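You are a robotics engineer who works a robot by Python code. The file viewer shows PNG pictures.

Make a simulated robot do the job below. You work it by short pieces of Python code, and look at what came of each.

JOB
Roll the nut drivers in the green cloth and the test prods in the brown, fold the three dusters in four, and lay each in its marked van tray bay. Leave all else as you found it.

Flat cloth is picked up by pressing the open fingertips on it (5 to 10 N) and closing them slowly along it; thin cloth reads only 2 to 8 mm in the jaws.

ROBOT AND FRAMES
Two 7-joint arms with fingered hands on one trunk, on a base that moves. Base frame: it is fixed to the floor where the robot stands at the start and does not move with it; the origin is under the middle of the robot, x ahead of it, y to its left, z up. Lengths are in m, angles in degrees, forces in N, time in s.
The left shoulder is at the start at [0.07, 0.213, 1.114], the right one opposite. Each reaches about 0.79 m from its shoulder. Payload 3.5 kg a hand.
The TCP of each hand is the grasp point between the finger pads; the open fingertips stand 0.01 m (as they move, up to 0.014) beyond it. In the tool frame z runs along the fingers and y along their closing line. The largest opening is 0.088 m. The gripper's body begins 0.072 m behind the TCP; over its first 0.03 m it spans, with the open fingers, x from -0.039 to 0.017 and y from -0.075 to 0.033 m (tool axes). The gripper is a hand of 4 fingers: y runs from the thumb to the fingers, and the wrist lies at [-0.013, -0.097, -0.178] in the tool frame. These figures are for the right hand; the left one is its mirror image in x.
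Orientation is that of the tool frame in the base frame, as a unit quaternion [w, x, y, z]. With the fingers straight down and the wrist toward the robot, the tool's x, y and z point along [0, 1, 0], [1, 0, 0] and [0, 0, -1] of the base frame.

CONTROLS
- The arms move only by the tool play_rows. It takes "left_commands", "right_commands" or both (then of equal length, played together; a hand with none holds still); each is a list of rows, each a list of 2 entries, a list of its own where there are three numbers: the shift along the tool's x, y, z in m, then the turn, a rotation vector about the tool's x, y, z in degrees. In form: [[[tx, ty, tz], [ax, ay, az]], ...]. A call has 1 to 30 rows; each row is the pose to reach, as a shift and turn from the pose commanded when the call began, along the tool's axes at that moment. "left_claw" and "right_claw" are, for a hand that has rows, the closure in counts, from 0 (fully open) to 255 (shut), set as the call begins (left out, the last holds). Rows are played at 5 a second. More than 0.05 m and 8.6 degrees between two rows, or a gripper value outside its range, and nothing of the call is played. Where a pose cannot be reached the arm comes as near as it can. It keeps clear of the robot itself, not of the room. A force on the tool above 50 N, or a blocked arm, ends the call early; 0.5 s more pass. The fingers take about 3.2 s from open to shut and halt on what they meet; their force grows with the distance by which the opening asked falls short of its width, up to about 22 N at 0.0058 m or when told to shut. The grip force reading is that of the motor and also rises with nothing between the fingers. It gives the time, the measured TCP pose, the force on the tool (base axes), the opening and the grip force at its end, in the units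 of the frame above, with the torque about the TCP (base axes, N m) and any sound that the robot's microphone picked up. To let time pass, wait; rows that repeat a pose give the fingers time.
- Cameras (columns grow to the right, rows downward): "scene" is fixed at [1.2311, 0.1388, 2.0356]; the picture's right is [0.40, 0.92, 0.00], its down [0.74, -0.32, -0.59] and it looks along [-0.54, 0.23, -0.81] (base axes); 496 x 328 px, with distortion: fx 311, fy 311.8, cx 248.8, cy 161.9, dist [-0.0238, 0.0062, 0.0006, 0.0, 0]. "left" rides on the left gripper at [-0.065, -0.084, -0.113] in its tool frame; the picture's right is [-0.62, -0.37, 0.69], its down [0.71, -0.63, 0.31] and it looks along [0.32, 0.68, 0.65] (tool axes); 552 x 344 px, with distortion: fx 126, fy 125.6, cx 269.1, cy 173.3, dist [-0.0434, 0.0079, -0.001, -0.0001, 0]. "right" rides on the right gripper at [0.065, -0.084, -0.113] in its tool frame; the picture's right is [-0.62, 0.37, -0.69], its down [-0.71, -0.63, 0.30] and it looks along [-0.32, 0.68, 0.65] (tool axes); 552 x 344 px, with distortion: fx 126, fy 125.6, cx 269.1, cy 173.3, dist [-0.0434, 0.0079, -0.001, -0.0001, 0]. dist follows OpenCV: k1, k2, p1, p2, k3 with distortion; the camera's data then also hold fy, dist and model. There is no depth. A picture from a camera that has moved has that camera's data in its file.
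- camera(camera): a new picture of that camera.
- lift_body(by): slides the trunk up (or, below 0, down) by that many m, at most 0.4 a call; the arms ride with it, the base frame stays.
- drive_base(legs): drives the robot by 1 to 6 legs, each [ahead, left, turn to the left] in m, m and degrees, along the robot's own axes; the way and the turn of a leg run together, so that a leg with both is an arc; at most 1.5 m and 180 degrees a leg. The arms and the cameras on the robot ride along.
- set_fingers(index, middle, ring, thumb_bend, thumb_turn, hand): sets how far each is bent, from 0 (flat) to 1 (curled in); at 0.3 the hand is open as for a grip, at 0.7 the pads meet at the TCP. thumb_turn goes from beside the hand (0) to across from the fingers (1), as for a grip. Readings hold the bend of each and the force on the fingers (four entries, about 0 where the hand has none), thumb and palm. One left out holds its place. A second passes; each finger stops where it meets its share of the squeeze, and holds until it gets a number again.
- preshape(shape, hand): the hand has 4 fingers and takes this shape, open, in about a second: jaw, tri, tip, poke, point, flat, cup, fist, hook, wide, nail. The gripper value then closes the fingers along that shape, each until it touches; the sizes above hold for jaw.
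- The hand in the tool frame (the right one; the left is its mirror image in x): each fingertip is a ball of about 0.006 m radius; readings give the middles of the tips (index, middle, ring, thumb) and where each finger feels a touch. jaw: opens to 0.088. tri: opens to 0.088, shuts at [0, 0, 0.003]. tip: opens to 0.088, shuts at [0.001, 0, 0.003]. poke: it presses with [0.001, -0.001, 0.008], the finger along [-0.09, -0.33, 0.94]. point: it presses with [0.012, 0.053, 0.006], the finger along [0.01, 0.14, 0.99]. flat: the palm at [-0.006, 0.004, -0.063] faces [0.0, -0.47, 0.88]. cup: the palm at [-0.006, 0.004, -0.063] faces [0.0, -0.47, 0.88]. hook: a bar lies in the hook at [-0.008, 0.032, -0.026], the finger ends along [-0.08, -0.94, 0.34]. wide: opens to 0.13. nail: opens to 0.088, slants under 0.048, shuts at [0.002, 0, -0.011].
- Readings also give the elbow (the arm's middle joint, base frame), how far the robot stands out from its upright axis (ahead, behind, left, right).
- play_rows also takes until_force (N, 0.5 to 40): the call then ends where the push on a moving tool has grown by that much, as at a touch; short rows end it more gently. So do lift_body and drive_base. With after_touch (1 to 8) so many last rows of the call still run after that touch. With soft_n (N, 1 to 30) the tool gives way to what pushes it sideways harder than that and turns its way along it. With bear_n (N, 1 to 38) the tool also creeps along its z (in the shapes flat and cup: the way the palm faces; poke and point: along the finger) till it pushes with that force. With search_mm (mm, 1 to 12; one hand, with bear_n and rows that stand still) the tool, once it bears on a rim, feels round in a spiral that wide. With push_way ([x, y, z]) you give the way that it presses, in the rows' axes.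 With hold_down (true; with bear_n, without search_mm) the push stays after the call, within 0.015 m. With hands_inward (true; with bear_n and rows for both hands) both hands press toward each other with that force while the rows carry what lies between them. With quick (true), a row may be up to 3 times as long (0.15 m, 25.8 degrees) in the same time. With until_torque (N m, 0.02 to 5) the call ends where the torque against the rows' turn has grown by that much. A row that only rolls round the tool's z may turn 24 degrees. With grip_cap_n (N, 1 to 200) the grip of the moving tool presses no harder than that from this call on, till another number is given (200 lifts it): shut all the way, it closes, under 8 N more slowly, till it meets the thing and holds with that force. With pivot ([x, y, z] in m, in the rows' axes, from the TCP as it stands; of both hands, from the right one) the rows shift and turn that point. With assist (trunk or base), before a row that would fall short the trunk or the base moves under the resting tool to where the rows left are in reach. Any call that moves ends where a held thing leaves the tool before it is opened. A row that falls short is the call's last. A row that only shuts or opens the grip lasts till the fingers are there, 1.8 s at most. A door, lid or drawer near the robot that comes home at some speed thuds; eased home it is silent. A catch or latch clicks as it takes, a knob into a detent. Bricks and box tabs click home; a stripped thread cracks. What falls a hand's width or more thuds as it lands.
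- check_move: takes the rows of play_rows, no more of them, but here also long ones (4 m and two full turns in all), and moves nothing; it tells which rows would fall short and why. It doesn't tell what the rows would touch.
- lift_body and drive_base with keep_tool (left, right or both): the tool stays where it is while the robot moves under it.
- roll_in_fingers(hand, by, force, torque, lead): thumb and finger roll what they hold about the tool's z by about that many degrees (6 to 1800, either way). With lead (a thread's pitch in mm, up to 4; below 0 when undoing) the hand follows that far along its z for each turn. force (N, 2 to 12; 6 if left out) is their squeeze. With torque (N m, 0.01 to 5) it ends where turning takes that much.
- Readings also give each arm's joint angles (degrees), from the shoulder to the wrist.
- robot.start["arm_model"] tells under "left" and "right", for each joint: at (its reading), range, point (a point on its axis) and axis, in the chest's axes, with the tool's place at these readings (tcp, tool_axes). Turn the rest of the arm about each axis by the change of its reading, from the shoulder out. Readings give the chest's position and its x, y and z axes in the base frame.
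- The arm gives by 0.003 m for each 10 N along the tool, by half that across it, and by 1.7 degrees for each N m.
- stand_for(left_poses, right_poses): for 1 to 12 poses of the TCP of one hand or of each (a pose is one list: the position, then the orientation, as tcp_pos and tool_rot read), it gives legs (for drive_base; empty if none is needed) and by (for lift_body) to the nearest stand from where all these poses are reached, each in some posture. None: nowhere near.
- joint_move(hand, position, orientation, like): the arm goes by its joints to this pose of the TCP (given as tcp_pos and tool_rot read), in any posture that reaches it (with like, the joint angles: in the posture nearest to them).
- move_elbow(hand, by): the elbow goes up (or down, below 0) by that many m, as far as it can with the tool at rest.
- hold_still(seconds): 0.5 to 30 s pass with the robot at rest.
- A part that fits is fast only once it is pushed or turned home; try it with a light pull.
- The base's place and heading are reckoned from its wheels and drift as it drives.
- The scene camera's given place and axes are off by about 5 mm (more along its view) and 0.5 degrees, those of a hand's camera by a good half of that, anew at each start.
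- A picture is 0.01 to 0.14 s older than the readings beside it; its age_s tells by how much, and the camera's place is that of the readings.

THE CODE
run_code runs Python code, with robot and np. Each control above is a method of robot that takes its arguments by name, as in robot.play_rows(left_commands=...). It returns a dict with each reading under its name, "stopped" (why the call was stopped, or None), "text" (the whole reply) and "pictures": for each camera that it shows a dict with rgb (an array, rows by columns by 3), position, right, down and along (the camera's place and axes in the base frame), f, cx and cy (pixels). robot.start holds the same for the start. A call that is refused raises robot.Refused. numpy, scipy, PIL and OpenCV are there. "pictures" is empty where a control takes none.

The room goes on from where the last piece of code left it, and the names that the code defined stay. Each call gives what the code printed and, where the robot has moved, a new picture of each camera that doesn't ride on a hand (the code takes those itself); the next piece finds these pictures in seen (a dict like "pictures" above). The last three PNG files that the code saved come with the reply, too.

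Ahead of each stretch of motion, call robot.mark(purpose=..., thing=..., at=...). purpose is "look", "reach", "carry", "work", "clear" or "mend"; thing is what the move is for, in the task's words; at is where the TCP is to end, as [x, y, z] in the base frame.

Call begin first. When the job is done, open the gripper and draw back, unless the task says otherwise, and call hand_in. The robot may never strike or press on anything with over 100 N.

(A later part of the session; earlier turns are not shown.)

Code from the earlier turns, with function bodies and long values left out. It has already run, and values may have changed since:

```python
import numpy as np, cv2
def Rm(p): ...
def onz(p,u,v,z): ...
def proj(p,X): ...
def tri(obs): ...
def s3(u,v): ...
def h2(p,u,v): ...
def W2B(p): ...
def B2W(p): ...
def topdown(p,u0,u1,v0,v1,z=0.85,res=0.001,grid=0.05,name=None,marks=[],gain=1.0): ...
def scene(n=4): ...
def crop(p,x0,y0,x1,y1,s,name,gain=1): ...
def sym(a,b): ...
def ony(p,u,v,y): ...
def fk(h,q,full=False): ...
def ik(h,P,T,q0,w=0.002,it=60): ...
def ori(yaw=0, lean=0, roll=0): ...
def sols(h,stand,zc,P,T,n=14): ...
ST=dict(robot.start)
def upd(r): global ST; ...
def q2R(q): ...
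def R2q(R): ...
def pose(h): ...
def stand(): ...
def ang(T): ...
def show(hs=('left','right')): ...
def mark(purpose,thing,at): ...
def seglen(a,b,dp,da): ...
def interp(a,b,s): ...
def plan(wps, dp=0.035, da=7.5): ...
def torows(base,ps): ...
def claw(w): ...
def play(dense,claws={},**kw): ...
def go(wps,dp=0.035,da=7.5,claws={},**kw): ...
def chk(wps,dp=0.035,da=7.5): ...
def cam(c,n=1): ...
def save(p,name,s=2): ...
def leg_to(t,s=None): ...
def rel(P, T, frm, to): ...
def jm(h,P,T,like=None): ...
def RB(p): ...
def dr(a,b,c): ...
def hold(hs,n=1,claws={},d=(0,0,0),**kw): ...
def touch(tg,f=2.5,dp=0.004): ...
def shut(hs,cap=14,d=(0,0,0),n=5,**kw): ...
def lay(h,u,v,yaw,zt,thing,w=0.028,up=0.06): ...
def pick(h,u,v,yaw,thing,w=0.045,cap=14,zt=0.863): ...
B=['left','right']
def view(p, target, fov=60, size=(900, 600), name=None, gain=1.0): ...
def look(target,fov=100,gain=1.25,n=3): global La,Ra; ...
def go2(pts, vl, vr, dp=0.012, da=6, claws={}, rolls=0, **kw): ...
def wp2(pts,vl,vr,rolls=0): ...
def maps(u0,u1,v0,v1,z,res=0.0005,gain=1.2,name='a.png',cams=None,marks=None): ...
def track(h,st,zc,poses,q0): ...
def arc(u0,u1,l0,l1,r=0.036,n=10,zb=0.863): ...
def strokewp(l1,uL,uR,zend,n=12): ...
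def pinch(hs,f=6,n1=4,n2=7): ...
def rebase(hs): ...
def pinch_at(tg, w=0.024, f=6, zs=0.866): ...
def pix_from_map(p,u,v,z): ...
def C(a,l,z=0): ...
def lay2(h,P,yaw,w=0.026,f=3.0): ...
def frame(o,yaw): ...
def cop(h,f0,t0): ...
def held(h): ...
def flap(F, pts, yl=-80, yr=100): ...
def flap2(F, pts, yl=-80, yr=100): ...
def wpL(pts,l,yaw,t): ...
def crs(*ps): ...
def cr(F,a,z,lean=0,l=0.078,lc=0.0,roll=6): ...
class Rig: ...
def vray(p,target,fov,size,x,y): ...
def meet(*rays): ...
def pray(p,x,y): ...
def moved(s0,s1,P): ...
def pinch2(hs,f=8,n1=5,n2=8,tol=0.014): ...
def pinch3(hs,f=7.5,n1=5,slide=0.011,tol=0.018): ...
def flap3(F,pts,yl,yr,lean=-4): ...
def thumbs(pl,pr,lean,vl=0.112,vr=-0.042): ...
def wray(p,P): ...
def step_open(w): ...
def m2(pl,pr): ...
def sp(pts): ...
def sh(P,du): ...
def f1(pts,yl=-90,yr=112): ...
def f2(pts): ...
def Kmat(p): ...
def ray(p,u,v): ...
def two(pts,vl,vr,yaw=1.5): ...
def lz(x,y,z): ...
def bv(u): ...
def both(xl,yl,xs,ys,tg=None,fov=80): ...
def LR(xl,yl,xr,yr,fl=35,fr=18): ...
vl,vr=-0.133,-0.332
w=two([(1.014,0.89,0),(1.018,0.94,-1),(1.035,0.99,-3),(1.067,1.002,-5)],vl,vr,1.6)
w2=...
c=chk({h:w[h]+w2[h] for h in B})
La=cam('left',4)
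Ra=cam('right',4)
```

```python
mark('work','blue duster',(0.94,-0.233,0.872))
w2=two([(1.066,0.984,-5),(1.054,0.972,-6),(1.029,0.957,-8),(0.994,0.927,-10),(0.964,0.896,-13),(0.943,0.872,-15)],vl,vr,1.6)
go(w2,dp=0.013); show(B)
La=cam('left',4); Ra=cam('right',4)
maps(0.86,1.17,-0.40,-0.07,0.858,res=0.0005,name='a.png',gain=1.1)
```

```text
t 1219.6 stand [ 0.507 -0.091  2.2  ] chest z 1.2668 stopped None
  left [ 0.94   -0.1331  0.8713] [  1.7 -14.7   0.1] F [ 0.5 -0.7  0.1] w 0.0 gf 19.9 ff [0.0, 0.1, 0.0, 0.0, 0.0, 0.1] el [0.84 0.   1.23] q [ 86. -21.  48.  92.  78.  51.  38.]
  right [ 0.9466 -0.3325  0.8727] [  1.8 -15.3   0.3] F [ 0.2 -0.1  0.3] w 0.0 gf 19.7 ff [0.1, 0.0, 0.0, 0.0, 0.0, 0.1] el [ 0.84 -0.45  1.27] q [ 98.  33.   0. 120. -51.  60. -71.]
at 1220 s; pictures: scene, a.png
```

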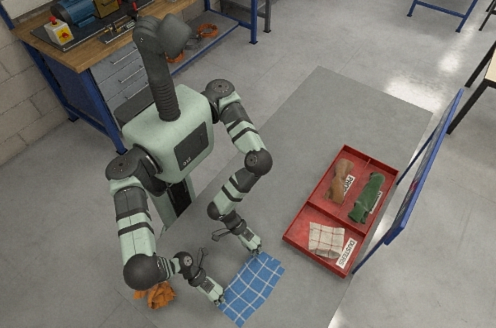

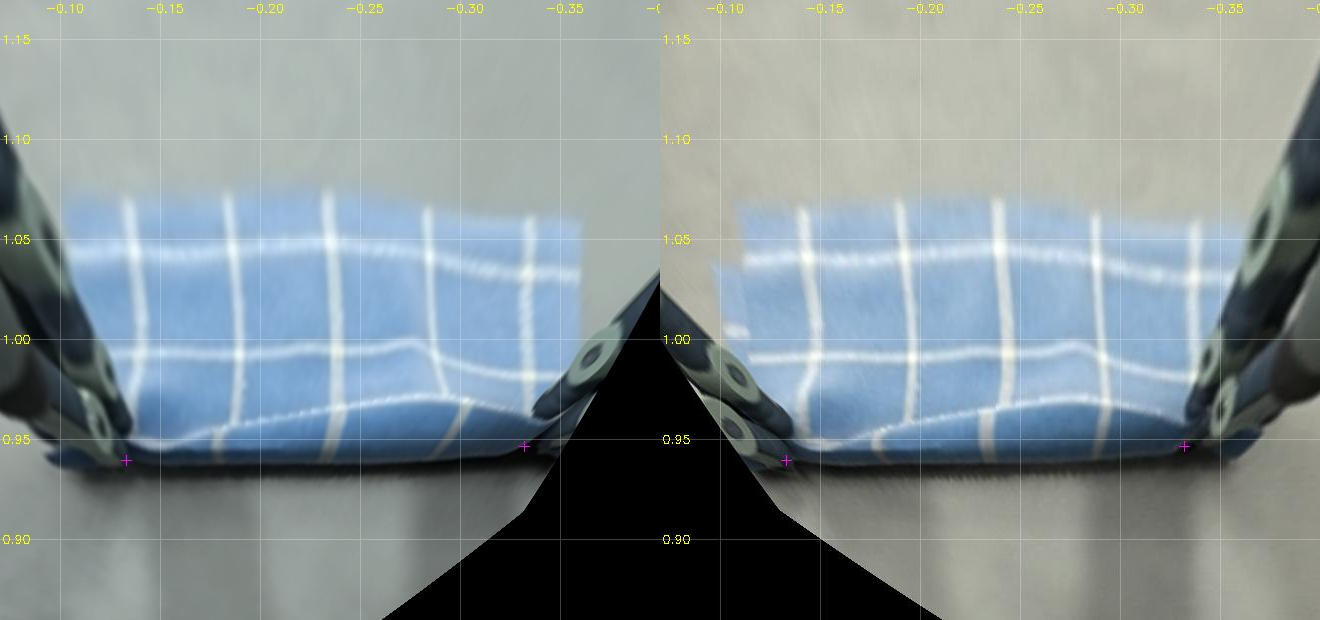

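```python
Sa=cam('scene',12); La=cam('left',8); Ra=cam('right',8)
topdown(Sa,0.85,1.1,-0.45,-0.09,z=0.856,res=0.0004,name='a.png',gain=1.0)
view(Ra,(1.02,-0.12,0.857),fov=40,name='b.png',gain=0.8); view(La,(1.02,-0.35,0.857),fov=40,name='c.png',gain=0.8)
```

```text
at 1220 s; pictures: a.png, b.png, c.png
```

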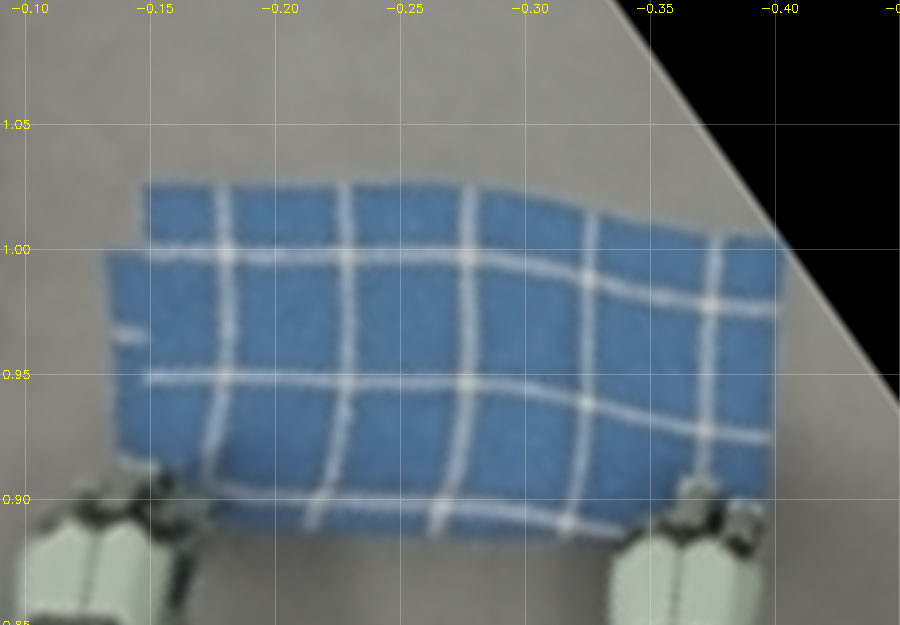

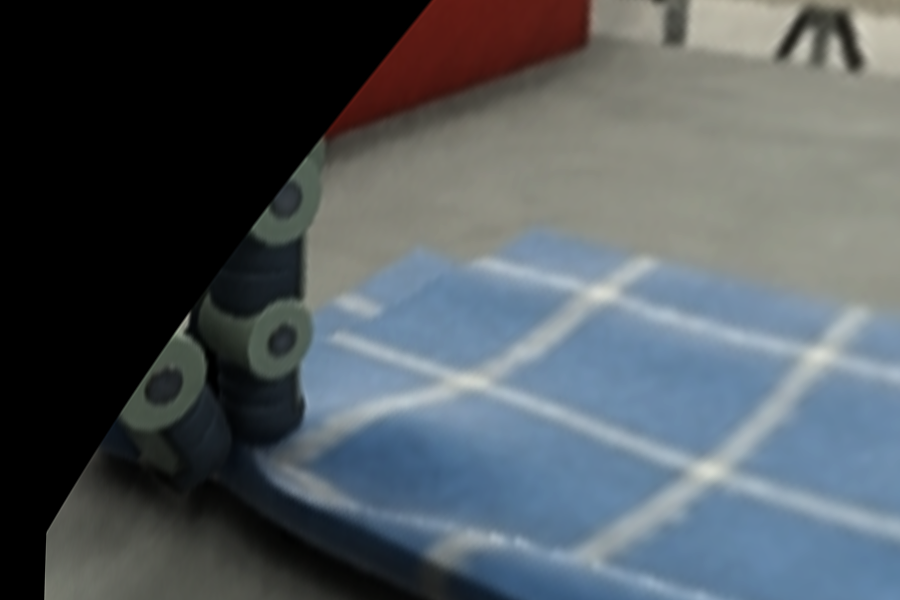

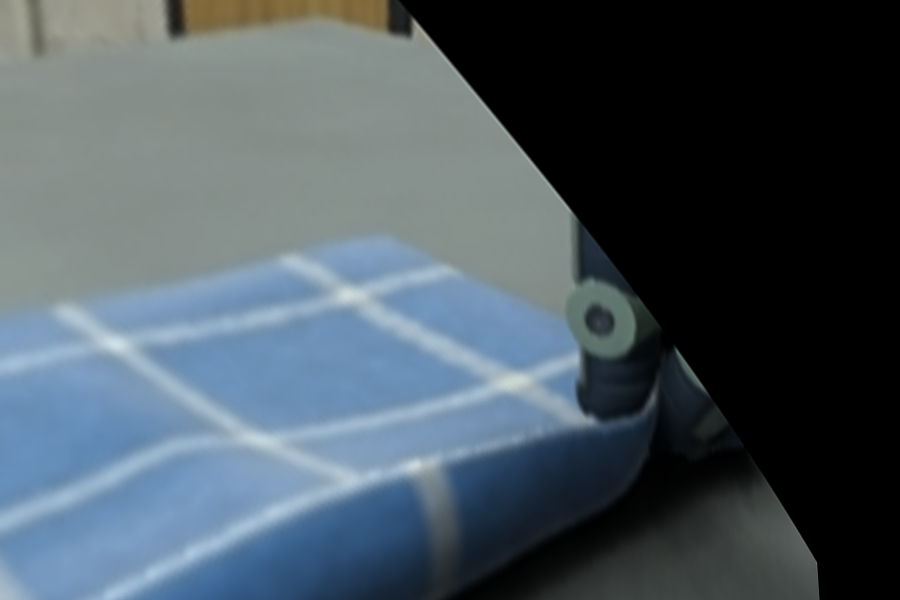

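```python
mark('mend','blue duster',(1.058,-0.233,0.872))
w=two([(0.972,0.91,-12),(0.995,0.96,-7),(0.985,1.0,-3),(0.95,1.008,0),(0.932,1.0,2)],vl,vr,1.6)
w2=two([(0.933,0.988,3),(0.945,0.976,5),(0.97,0.96,8),(1.005,0.93,10),(1.035,0.897,13),(1.056,0.873,15)],vl,vr,1.6)
c=chk({h:w[h]+w2[h] for h in B}); print(c[:300])
if c.startswith('every'):
    go(w,dp=0.016); show(B); print([held(h) for h in B])
    go(w2,dp=0.013); show(B)
La=cam('left',4); Ra=cam('right',4)
maps(0.86,1.17,-0.40,-0.07,0.858,res=0.0005,name='a.png',gain=1.1)
```

```text
every row is in reach
left fingertips at the last pose, as now bent (base frame): [[0.974, 0.429, 0.869], [0.966, 0.441, 0.869], [0.955, 0.452, 0.874], [0.962, 0.429, 0.872]]
right fingertips at the last pose, as now bent (base frame): [[1.074, 0.271, 0.871], [1.082, 0.26, 0.869], [1.088, 0.246, 0.8
t 1223.2 stand [ 0.507 -0.091  2.2  ] chest z 1.2675 stopped None
  left [ 0.9286 -0.1326  1.0005] [ 1.5  1.8 -0.2] F [ 0.5 -0.2  0. ] w 0.0 gf 20.0 ff [0.0, 0.1, 0.0, 0.1, 0.0, 0.1] el [0.84 0.05 1.37] q [114. -10.  63. 109.  70.  19.  28.]
  right [ 0.9344 -0.3315  1.0008] [ 1.5  2.2 -0.3] F [ 0.5 -0.1  0.4] w 0.0 gf 19.8 ff [0.0, 0.0, 0.0, 0.0, 0.0, 0.0] el [ 0.77 -0.46  1.44] q [141.  35.   9. 136.  22.  30. -20.]
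[0.0092, 0.0076]
t 1227.4 stand [ 0.507 -0.091  2.2  ] chest z 1.2675 stopped None
  left [ 1.0538 -0.1336  0.8726] [ 1.5 14.9  0.1] F [ 0.2 -0.1  0. ] w 0.0 gf 20.2 ff [0.0, 0.0, 0.0, 0.1, 0.1, 0.0] el [0.85 0.03 1.25] q [ 90. -17.  45.  52.  47.  -4. -11.]
  right [ 1.0594 -0.3313  0.8739] [ 1.5 14.8  0. ] F [ 1.1 -0.5  0.6] w 0.0 gf 20.3 ff [0.0, 0.0, 0.1, 0.0, 0.0, 0.1] el [ 0.86 -0.4   1.32] q [107.  22.  18.  86.  16.   1. -23.]
at 1227 s; pictures: scene, a.png
```

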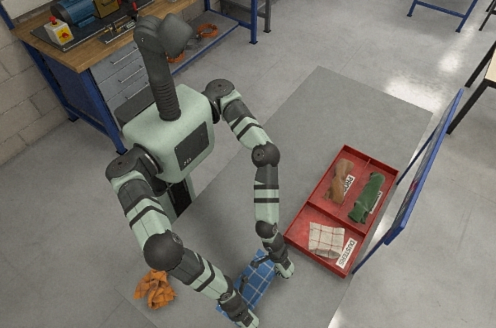

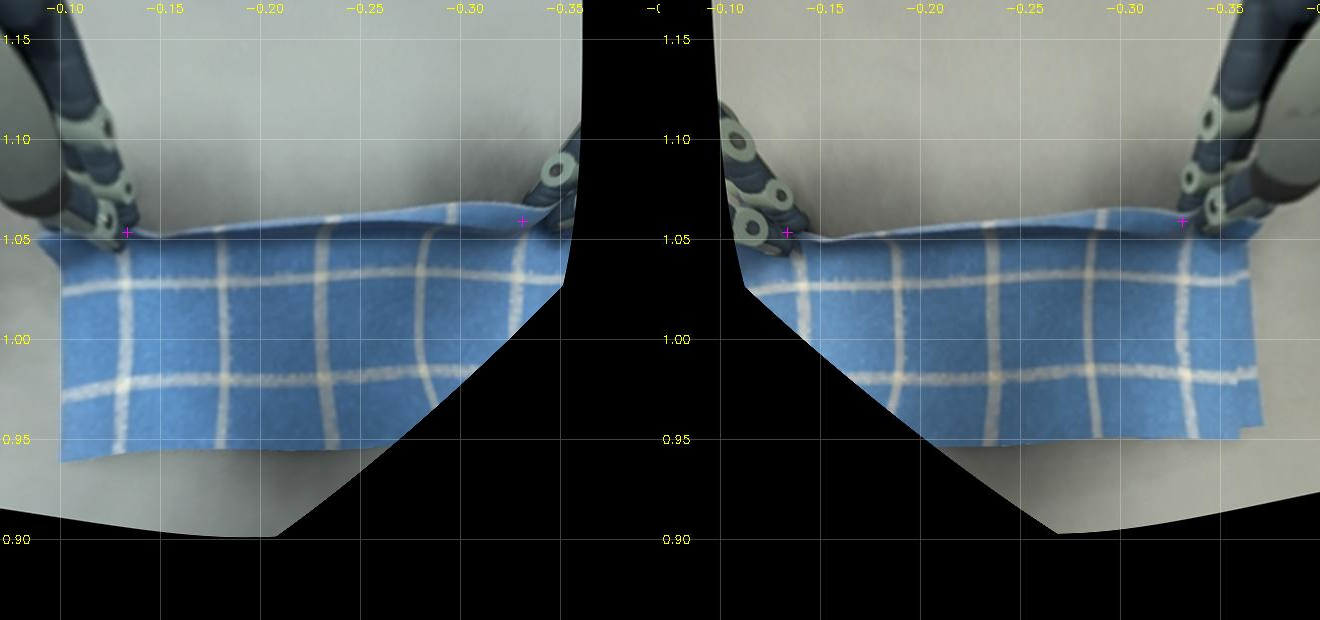

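```python
mark('clear','blue duster',(1.05,-0.233,0.93))
hold(B,4,claws={h:claw(0.026) for h in B})
go(two([(1.058,0.895,13),(1.052,0.925,8)],vl,vr,1.6),dp=0.014); 
mark('reach','blue duster',(1.01,-0.229,0.866))
w={'left':[((1.03,-0.15,0.94),ori(-30,3)),((1.01,-0.226,0.93),ori(-87,0))],'right':[((0.99,-0.43,0.96),ori(12,0)),((0.93,-0.47,0.99),ori(25,0))]}
c=chk(w); print(c[:400])
```

```text
every row is in reach
left fingertips at the last pose, as now bent (base frame): [[0.988, 0.313, 0.925], [0.999, 0.321, 0.926], [1.011, 0.329, 0.929], [0.97, 0.348, 0.927]]
right fingertips at the last pose, as now bent (base frame): [[1.046, 0.099, 0.987], [1.058, 0.092, 0.987], [1.069, 0.084, 0.99], [1.029, 0.064, 0.986]]
at 1232 s; pictures: scene
```

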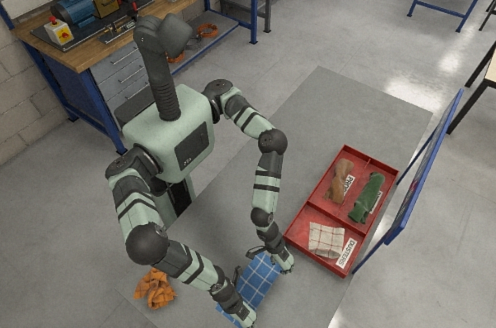

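```python
go(w,dp=0.025,claws={'left':claw(0.036)}); show(B)
La=cam('left',6); Ra=cam('right',6); Sa=cam('scene',8)
maps(0.88,1.14,-0.40,-0.07,0.860,res=0.0005,name='a.png',gain=1.1)
topdown(Sa,0.85,1.1,-0.45,-0.09,z=0.858,res=0.0004,name='b.png',gain=1.0)
print(ST['left_fingertips'])
```

```text
t 1234.9 stand [ 0.507 -0.091  2.2  ] chest z 1.2671 stopped None
  left [ 1.0109 -0.2267  0.9301] [-87.3  -0.    0.5] F [ 0.2  0.1 -0.1] w 0.0353 gf 0.1 ff [0.0, 0.1, 0.0, 0.1, 0.0, 0.0] el [0.85 0.05 1.28] q [ 98. -13.  38.  62.   0. -26. -75.]
  right [ 0.9305 -0.4706  0.9892] [25.  -0.4  0.4] F [ 0.6 -0.5  0.4] w 0.0254 gf 0.1 ff [0.0, 0.0, 0.1, 0.0, 0.1, 0.1] el [ 0.68 -0.54  1.41] q [157.  52. -28. 117. -10.  -3. -76.]
[[-0.0049, 0.024, 0.0041], [0.0088, 0.0238, 0.0031], [0.0236, 0.0239, -0.0005], [-0.0001, -0.0247, 0.0024]]
at 1235 s; pictures: scene, a.png, b.png
```

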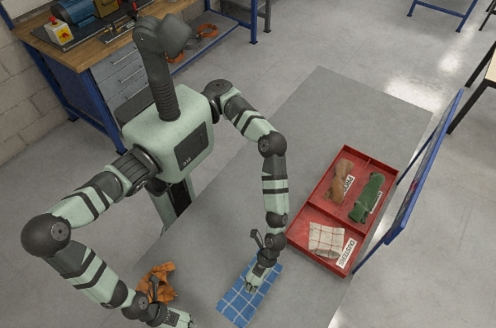

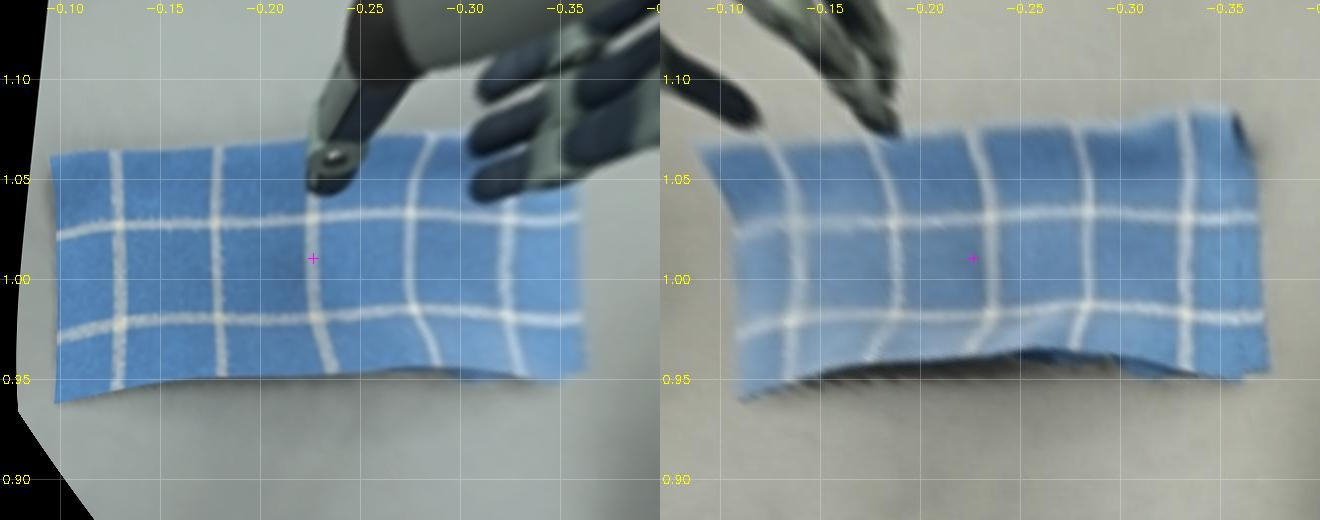

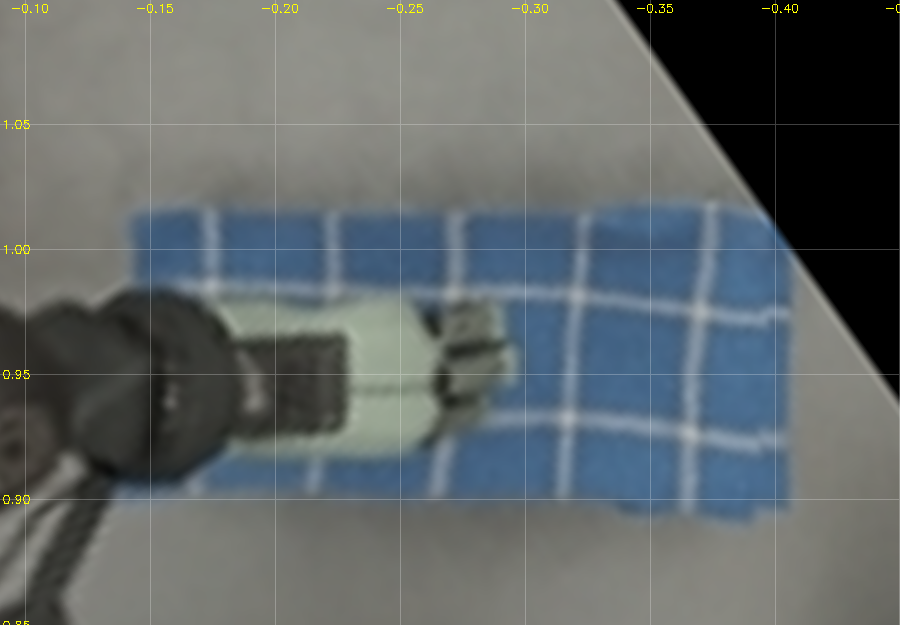

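```python
La=cam('left',12); Ra=cam('right',12)
tg=np.array((0.955,-0.25,0.858))
view(Ra,tg,fov=45,size=(1100,600),name='a.png',gain=1.4); view(La,tg,fov=70,size=(1100,600),name='b.png',gain=1.3)
print(B2W(La['position']),B2W(Ra['position']))
```

```text
[ 0.94114767 -0.14634315  1.0432    ] [ 0.82699212 -0.44804758  1.1024    ]
at 1235 s; pictures: a.png, b.png
```

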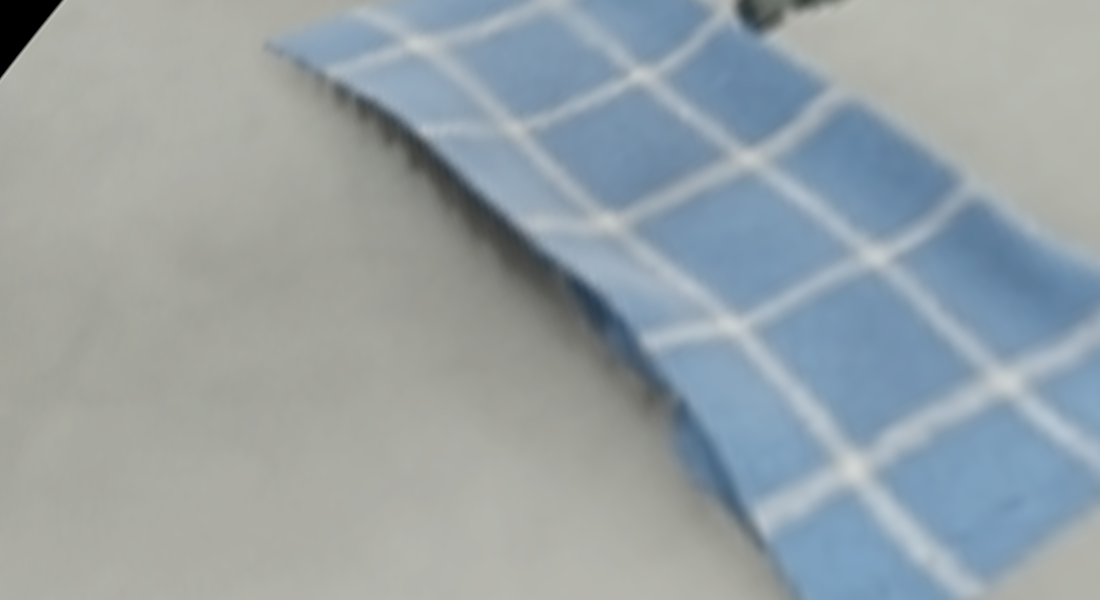

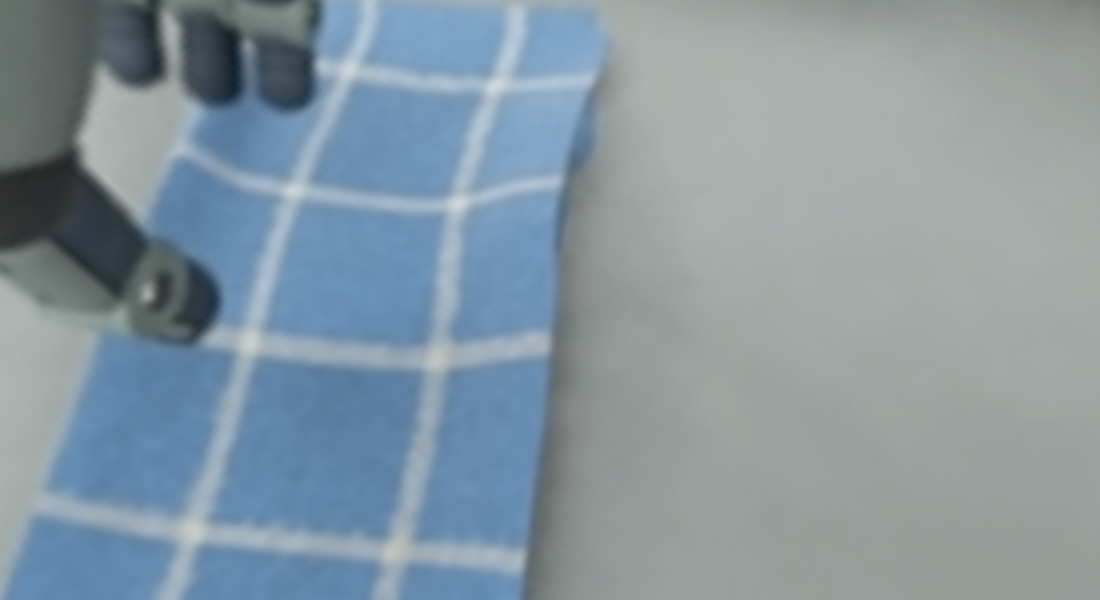

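```python
go({'left':[((1.006,-0.2235,0.885),ori(-87.5,0.3)),((1.006,-0.2235,0.866),ori(-87.5,0.3))]},dp=0.016); show(['left'])
g=pinch3(['left'],f=8.5,slide=0); show(['left'])
La=cam('left',4); Ra=cam('right',4)
maps(0.88,1.14,-0.40,-0.07,0.860,res=0.0005,name='a.png',gain=1.1)
view(Ra,(1.0,-0.23,0.865),fov=45,size=(1100,600),name='b.png',gain=1.4)
```

```text
t 1236.5 stand [ 0.507 -0.091  2.2  ] chest z 1.2671 stopped None
  left [ 1.0047 -0.2231  0.8648] [-87.2   0.2  -0.4] F [0.5 0.1 0. ] w 0.0353 gf 0.0 ff [0.0, 0.1, 0.1, 0.0, 0.1, 0.0] el [0.85 0.04 1.23] q [ 87. -15.  34.  52.  -2. -26. -77.]
cop {'left': (array([-1.5, -0.5, -9.2]), array([ 0.0036, -0.0047]))}
gap {'left': 0.013}
t 1241.3 stand [ 0.507 -0.091  2.2  ] chest z 1.2672 stopped None
  left [ 1.0057 -0.223   0.8613] [-87.2   0.3  -0.3] F [0.  1.6 8.9] w 0.0 gf 19.8 ff [0.0, 0.0, 0.0, 0.0, 0.0, 0.1] el [0.85 0.04 1.22] q [ 86. -16.  33.  50.  -2. -27. -77.]
at 1241 s; pictures: scene, a.png, b.png
```

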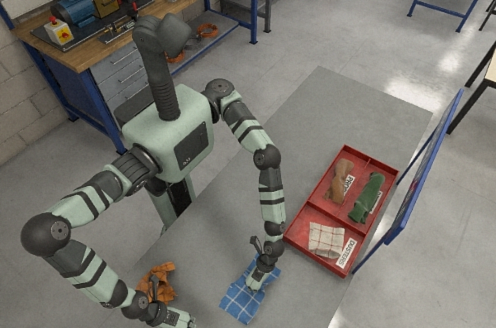

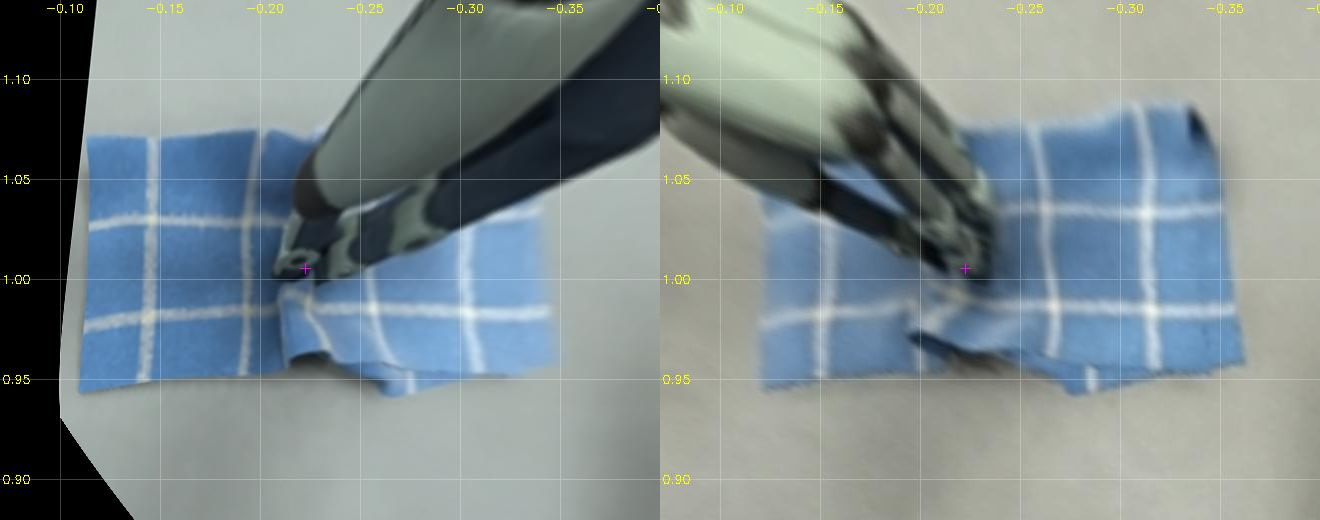

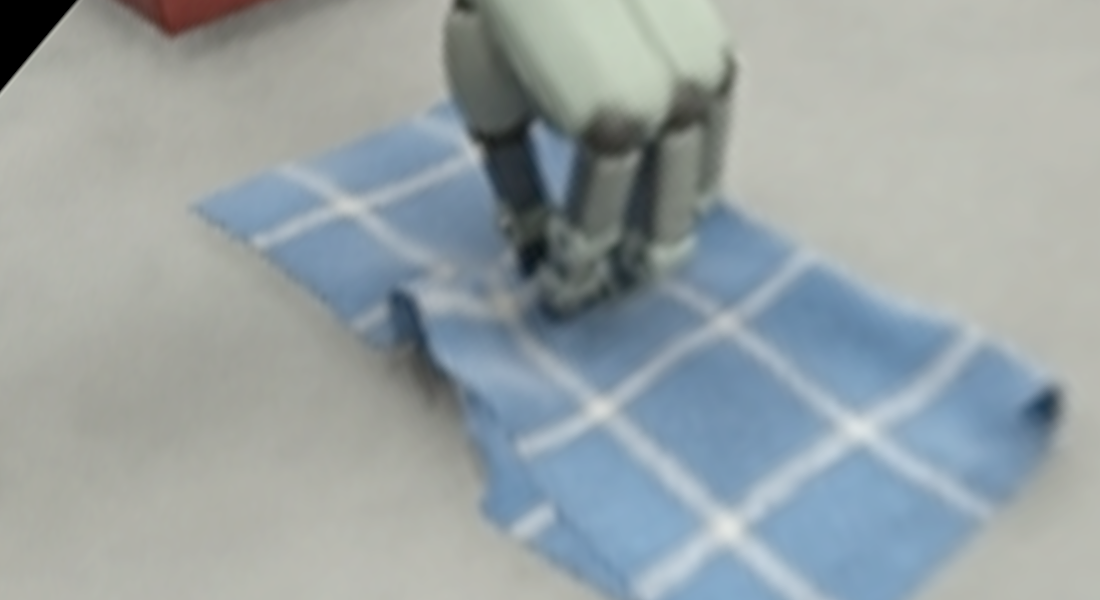

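```python
mark('work','blue duster',(1.006,-0.223,1.01))
w={'left':[((1.008,-0.223,0.89),ori(-87,0)),((1.008,-0.223,0.95),ori(-86,0)),((1.008,-0.22,1.01),ori(-80,0))]}
c=chk(w); print(c[:60])
go(w,dp=0.014); show(['left']); print(held('left'))
La=cam('left',4); Ra=cam('right',4); Sa=cam('scene',4)
tg=pose('left')[0]-[0,0,0.065]
view(La,tg,fov=80,name='a.png',gain=1.3); view(Ra,tg,fov=50,name='b.png',gain=1.3); crop(Sa,230,230,310,320,8,'c.png',1.2)
```

```text
every row is in reach
left fingertips at the last pose, as n
t 1244.5 stand [ 0.507 -0.091  2.2  ] chest z 1.2672 stopped None
  left [ 1.0073 -0.2199  1.0067] [-80.1   0.2  -0.2] F [ 0.2  0.1 -0.1] w 0.0 gf 20.0 ff [0.1, 0.0, 0.0, 0.0, 0.1, 0.1] el [0.85 0.07 1.35] q [112.  -9.  41.  75.   2. -22. -64.]
0.0107
at 1246 s; pictures: scene, a.png, b.png, c.png
```

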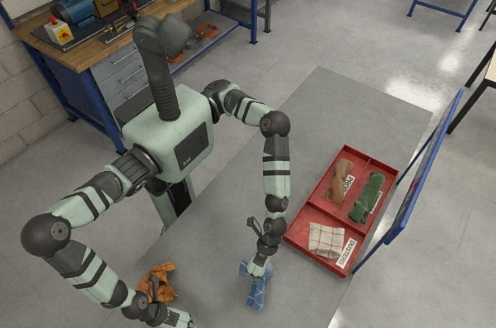

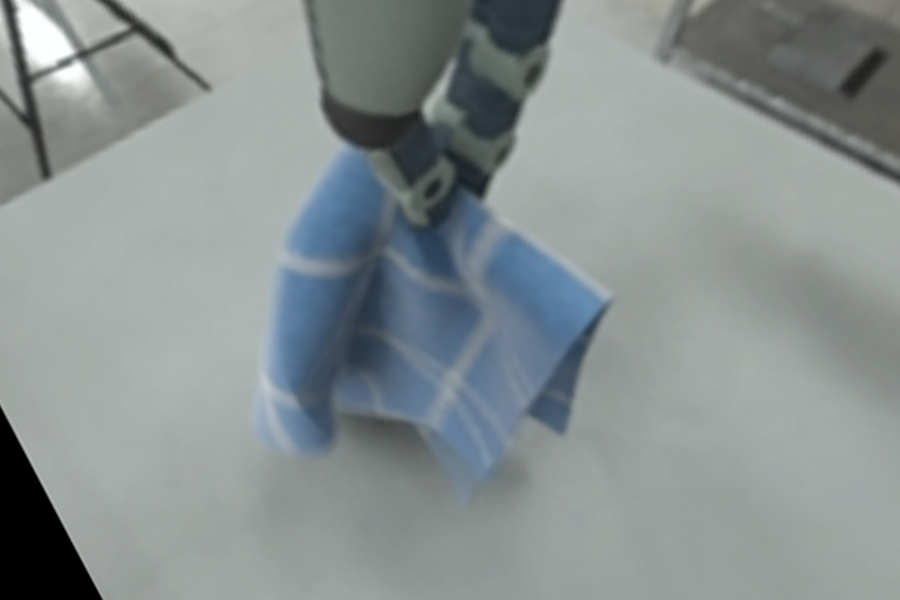

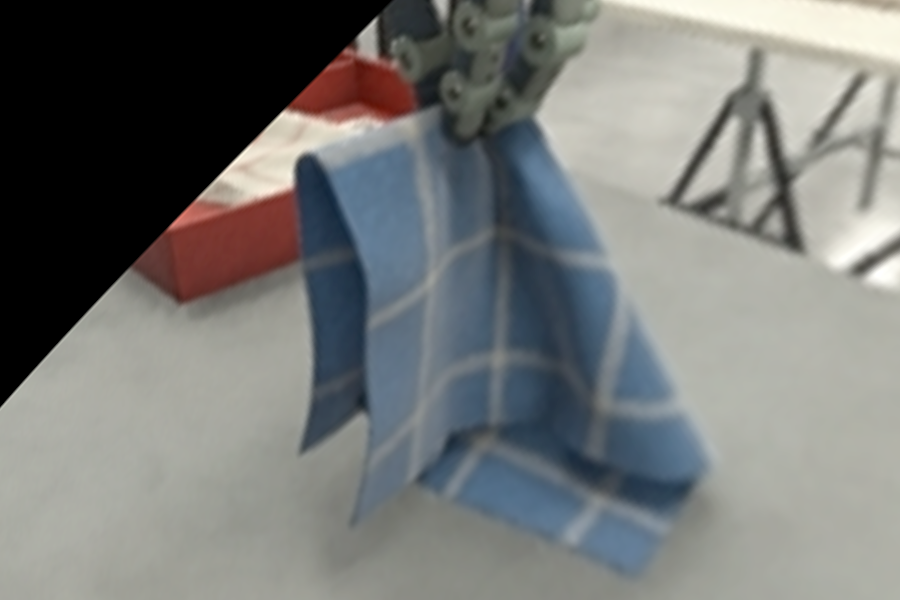

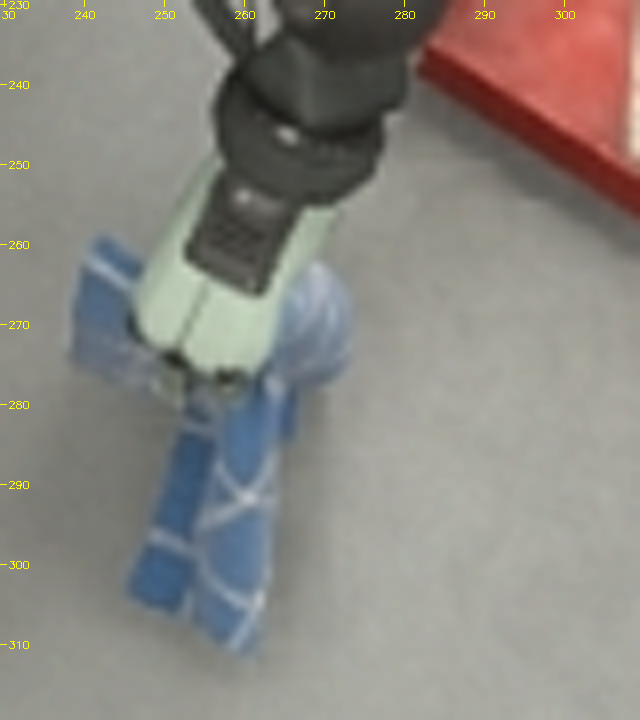

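```python
La=cam('left',8); Ra=cam('right',8); Sa=cam('scene',8)
def rz(p,fov,x,y,z):
    o,d=vray(p,tg,fov,(900,600),x,y); return np.round(o+d*(z-o[2])/d[2],3)
def LR(xl,yl,xr,yr,fl=80,fr=50): return meet(vray(La,tg,fl,(900,600),xl,yl),vray(Ra,tg,fr,(900,600),xr,yr))
print('top near-left corner',LR(467,500,302,452)); print('top near-right',LR(565,433,355,525)); print('apex near',LR(610,297,303,158))
for x,y in [(640,575),(420,485),(485,440),(665,525),(710,470)]: print((x,y),[rz(Ra,50,x,y,z) for z in (0.855,0.87,0.885)])
for x,y in [(290,450),(335,412),(420,425)]: print((x,y),[rz(La,80,x,y,z) for z in (0.855,0.87,0.885)])
off=np.array([0.048,0.04,0])
for x,y in [(245,304),(260,311),(265,284)]: print((x,y),[np.round(B2W(onz(Sa,x,y,z))+off,3) for z in (0.855,0.87,0.885)])
```

```text
top near-left corner (array([ 0.9597, -0.1849,  0.8764]), [0.0036, 0.0036])
top near-right (array([ 0.95  , -0.2364,  0.8822]), [0.0033, 0.0033])
apex near (array([ 0.9526, -0.2234,  1.0074]), [0.0003, 0.0003])
(640, 575) [array([ 1.033, -0.294,  0.855]), array([ 1.021, -0.304,  0.87 ]), array([ 1.008, -0.313,  0.885])]
(420, 485) [array([ 1.002, -0.208,  0.855]), array([ 0.991, -0.222,  0.87 ]), array([ 0.981, -0.237,  0.885])]
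(485, 440) [array([ 1.041, -0.201,  0.855]), array([ 1.028, -0.216,  0.87 ]), array([ 1.015, -0.231,  0.885])]
(665, 525) [array([ 1.06 , -0.283,  0.855]), array([ 1.046, -0.293,  0.87 ]), array([ 1.032, -0.303,  0.885])]
(710, 470) [array([ 1.099, -0.273,  0.855]), array([ 1.082, -0.283,  0.87 ]), array([ 1.066, -0.294,  0.885])]
(290, 450) [array([ 1.035, -0.138,  0.855]), array([ 1.029, -0.139,  0.87 ]), array([ 1.023, -0.139,  0.885])]
(335, 412) [array([ 1.035, -0.166,  0.855]), array([ 1.029, -0.165,  0.87 ]), array([ 1.023, -0.164,  0.885])]
(420, 425) [array([ 1.001, -0.194,  0.855]), array([ 0.997, -0.191,  0.87 ]), array([ 0.993, -0.189,  0.885])]
(245, 304) [array([ 1.023, -0.293,  0.855]), array([ 1.025, -0.295,  0.87 ]), array([ 1.027, -0.298,  0.885])]
(260, 311) [array([ 1.079, -0.281,  0.855]), array([ 1.08 , -0.284,  0.87 ]), array([ 1.081, -0.286,  0.885])]
(265, 284) [array([ 1.043, -0.195,  0.855]), array([ 1.045, -0.199,  0.87 ]), array([ 1.046, -0.202,  0.885])]
at 1246 s; pictures: none, as the robot has not moved
```

```python
mark('mend','blue duster',(0.84,-0.22,0.95))
w={'left':[((0.995,-0.22,1.05),ori(-82,0)),((0.945,-0.218,1.04),ori(-85,0)),((0.885,-0.216,0.995),ori(-86,0)),((0.84,-0.215,0.955),ori(-86,0))]}
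c=chk(w); print(c[:300])
if c.startswith('every'):
    go(w,dp=0.014); show(['left']); print(held('left'))
La=cam('left',4); Ra=cam('right',4); Sa=cam('scene',6)
tg=np.array((0.93,-0.22,0.88))
view(Ra,tg,fov=70,name='a.png',gain=1.3); topdown(Sa,0.72,1.1,-0.45,-0.09,z=0.858,res=0.0005,name='b.png',gain=1.1); view(La,tg,fov=80,name='c.png',gain=1.3)
```

```text
every row is in reach
left fingertips at the last pose, as now bent (base frame): [[0.827, 0.247, 0.951], [0.838, 0.255, 0.951], [0.848, 0.266, 0.954], [0.825, 0.259, 0.951]]
t 1250.7 stand [ 0.507 -0.091  2.2  ] chest z 1.2677 stopped None
  left [ 0.8403 -0.2164  0.9537] [-86.   -0.2   0.3] F [ 0.2  0.3 -0.1] w 0.0 gf 19.5 ff [0.0, 0.0, 0.1, 0.0, 0.0, 0.0] el [0.84 0.07 1.36] q [114.  -9.  44. 109.   3.   8. -66.]
0.0107
at 1251 s; pictures: scene, a.png, b.png, c.png
```

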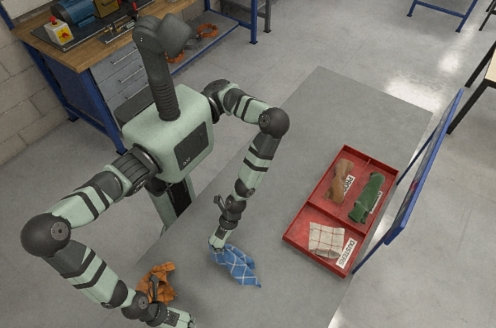

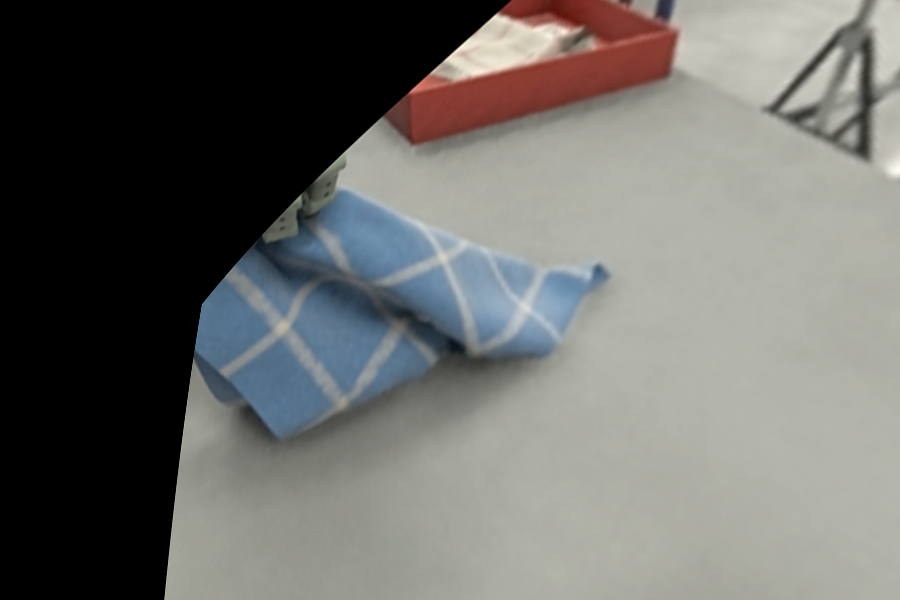

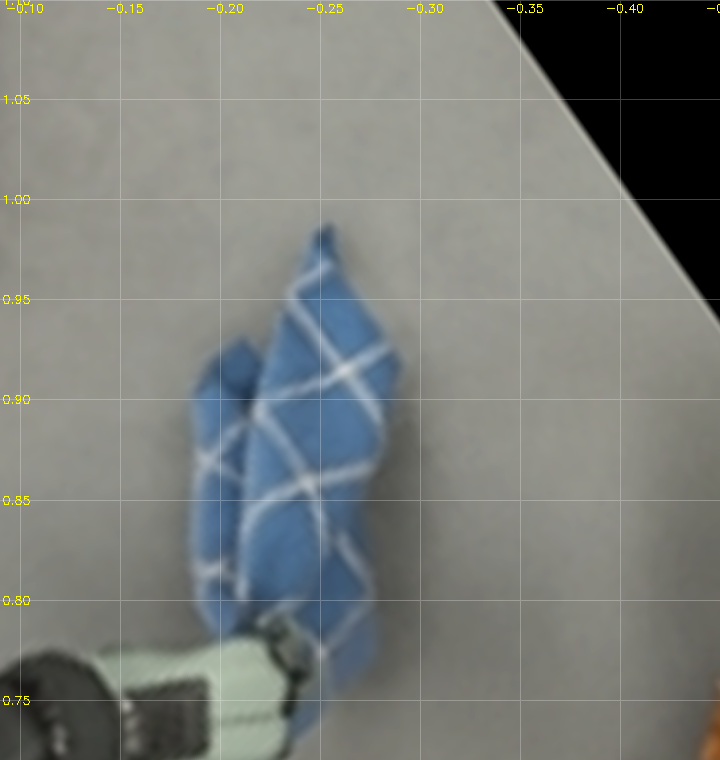

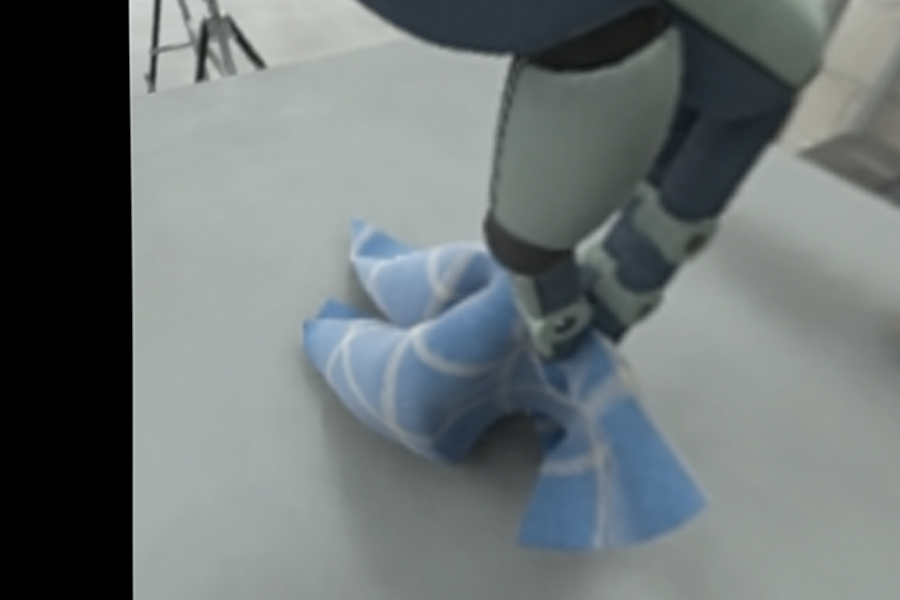

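```python
def LR(xl,yl,xr,yr,fl=80,fr=70): return meet(vray(La,tg,fl,(900,600),xl,yl),vray(Ra,tg,fr,(900,600),xr,yr))
print(LR(357,221,608,272)); print(LR(368,232,596,264))
La=cam('left',10); Ra=cam('right',10); Sa=cam('scene',12)
maps(0.86,1.1,-0.30,-0.10,0.862,res=0.0004,name='a.png',gain=1.2)
view(Ra,(1.0,-0.21,0.865),fov=25,name='b.png',gain=1.2); view(La,(0.99,-0.19,0.865),fov=30,name='c.png',gain=1.2)
```

```text
(array([ 1.0406, -0.2103,  0.8549]), [0.0005, 0.0005])
(array([ 1.0273, -0.2108,  0.8607]), [0.0043, 0.0043])
at 1251 s; pictures: a.png, b.png, c.png
```

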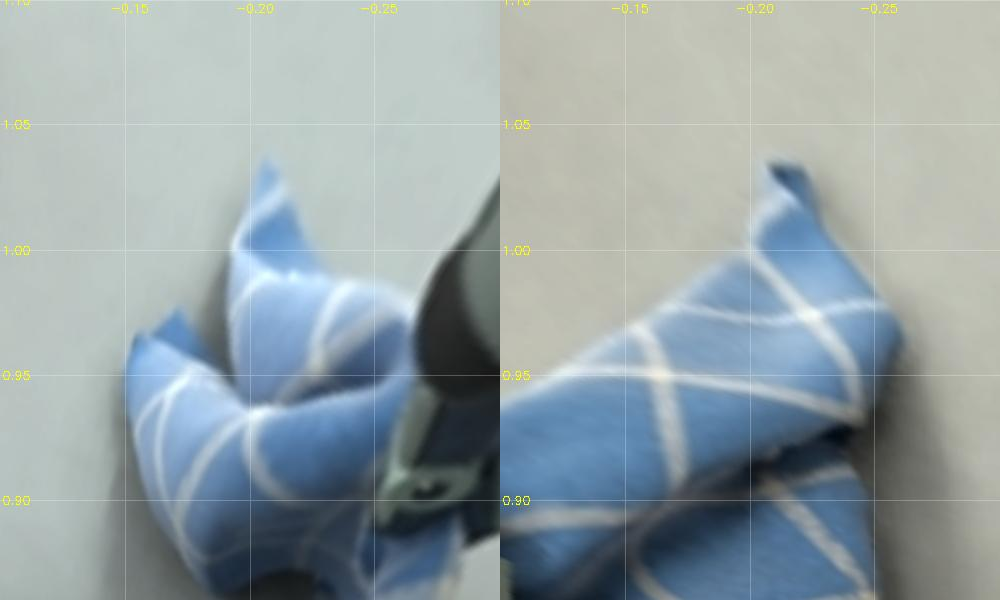

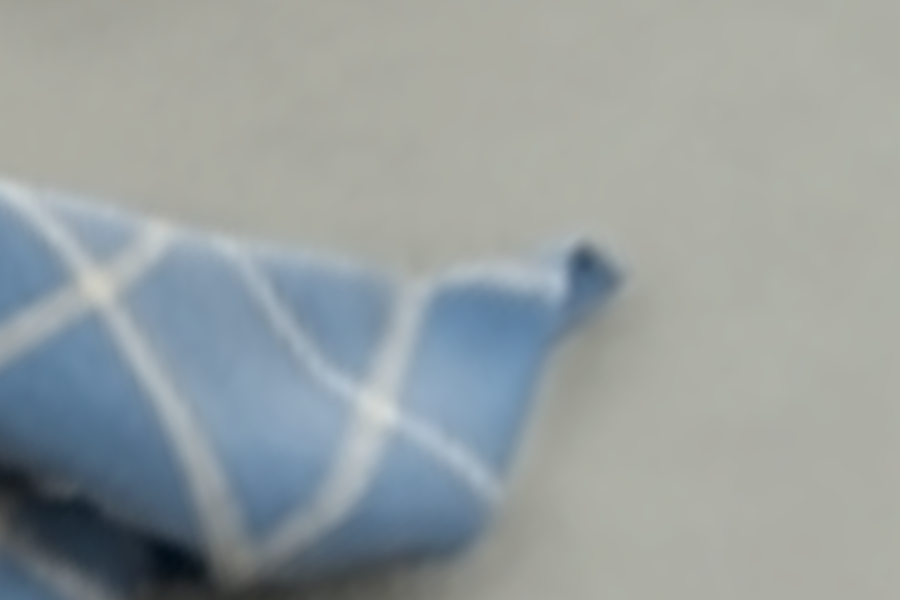

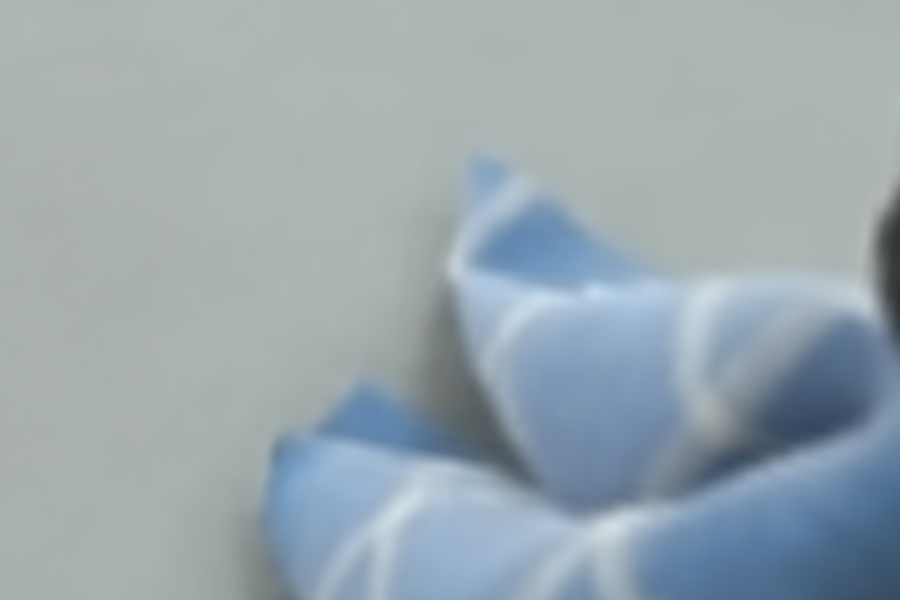

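```python
mark('mend','blue duster',(1.016,-0.211,0.864))
w={'right':[((1.0,-0.36,0.965),ori(55,0)),((1.018,-0.215,0.915),ori(88,0))]}
c=chk({'right':w['right']+[((1.016,-0.211,0.864),ori(88,0))]}); print(c[:400])
if c.startswith('every'):
    go(w,dp=0.025,claws={'right':claw(0.038)}); show(B)
La=cam('left',4); Ra=cam('right',6)
maps(0.86,1.1,-0.30,-0.10,0.862,res=0.0004,name='a.png',gain=1.2)
```

```text
every row is in reach
right fingertips at the last pose, as now bent (base frame): [[0.964, 0.36, 0.859], [0.976, 0.367, 0.859], [0.988, 0.374, 0.862], [0.987, 0.329, 0.86]]
t 1254.4 stand [ 0.507 -0.091  2.2  ] chest z 1.2677 stopped None
  left [ 0.8407 -0.216   0.9541] [-86.   -0.2   0.3] F [ 0.3 -0.1 -0.1] w 0.0 gf 19.9 ff [0.1, 0.0, 0.0, 0.0, 0.0, 0.0] el [0.84 0.07 1.36] q [114.  -9.  44. 109.   3.   8. -66.]
  right [ 1.0175 -0.2152  0.9134] [88.4  0.2  0.2] F [ 0.5 -0.7  0.4] w 0.0366 gf 0.0 ff [0.1, 0.1, 0.0, 0.1, 0.0, 0.0] el [ 0.86 -0.38  1.33] q [108.  19.  14.  84. -20. -29. -91.]
at 1254 s; pictures: scene, a.png
```

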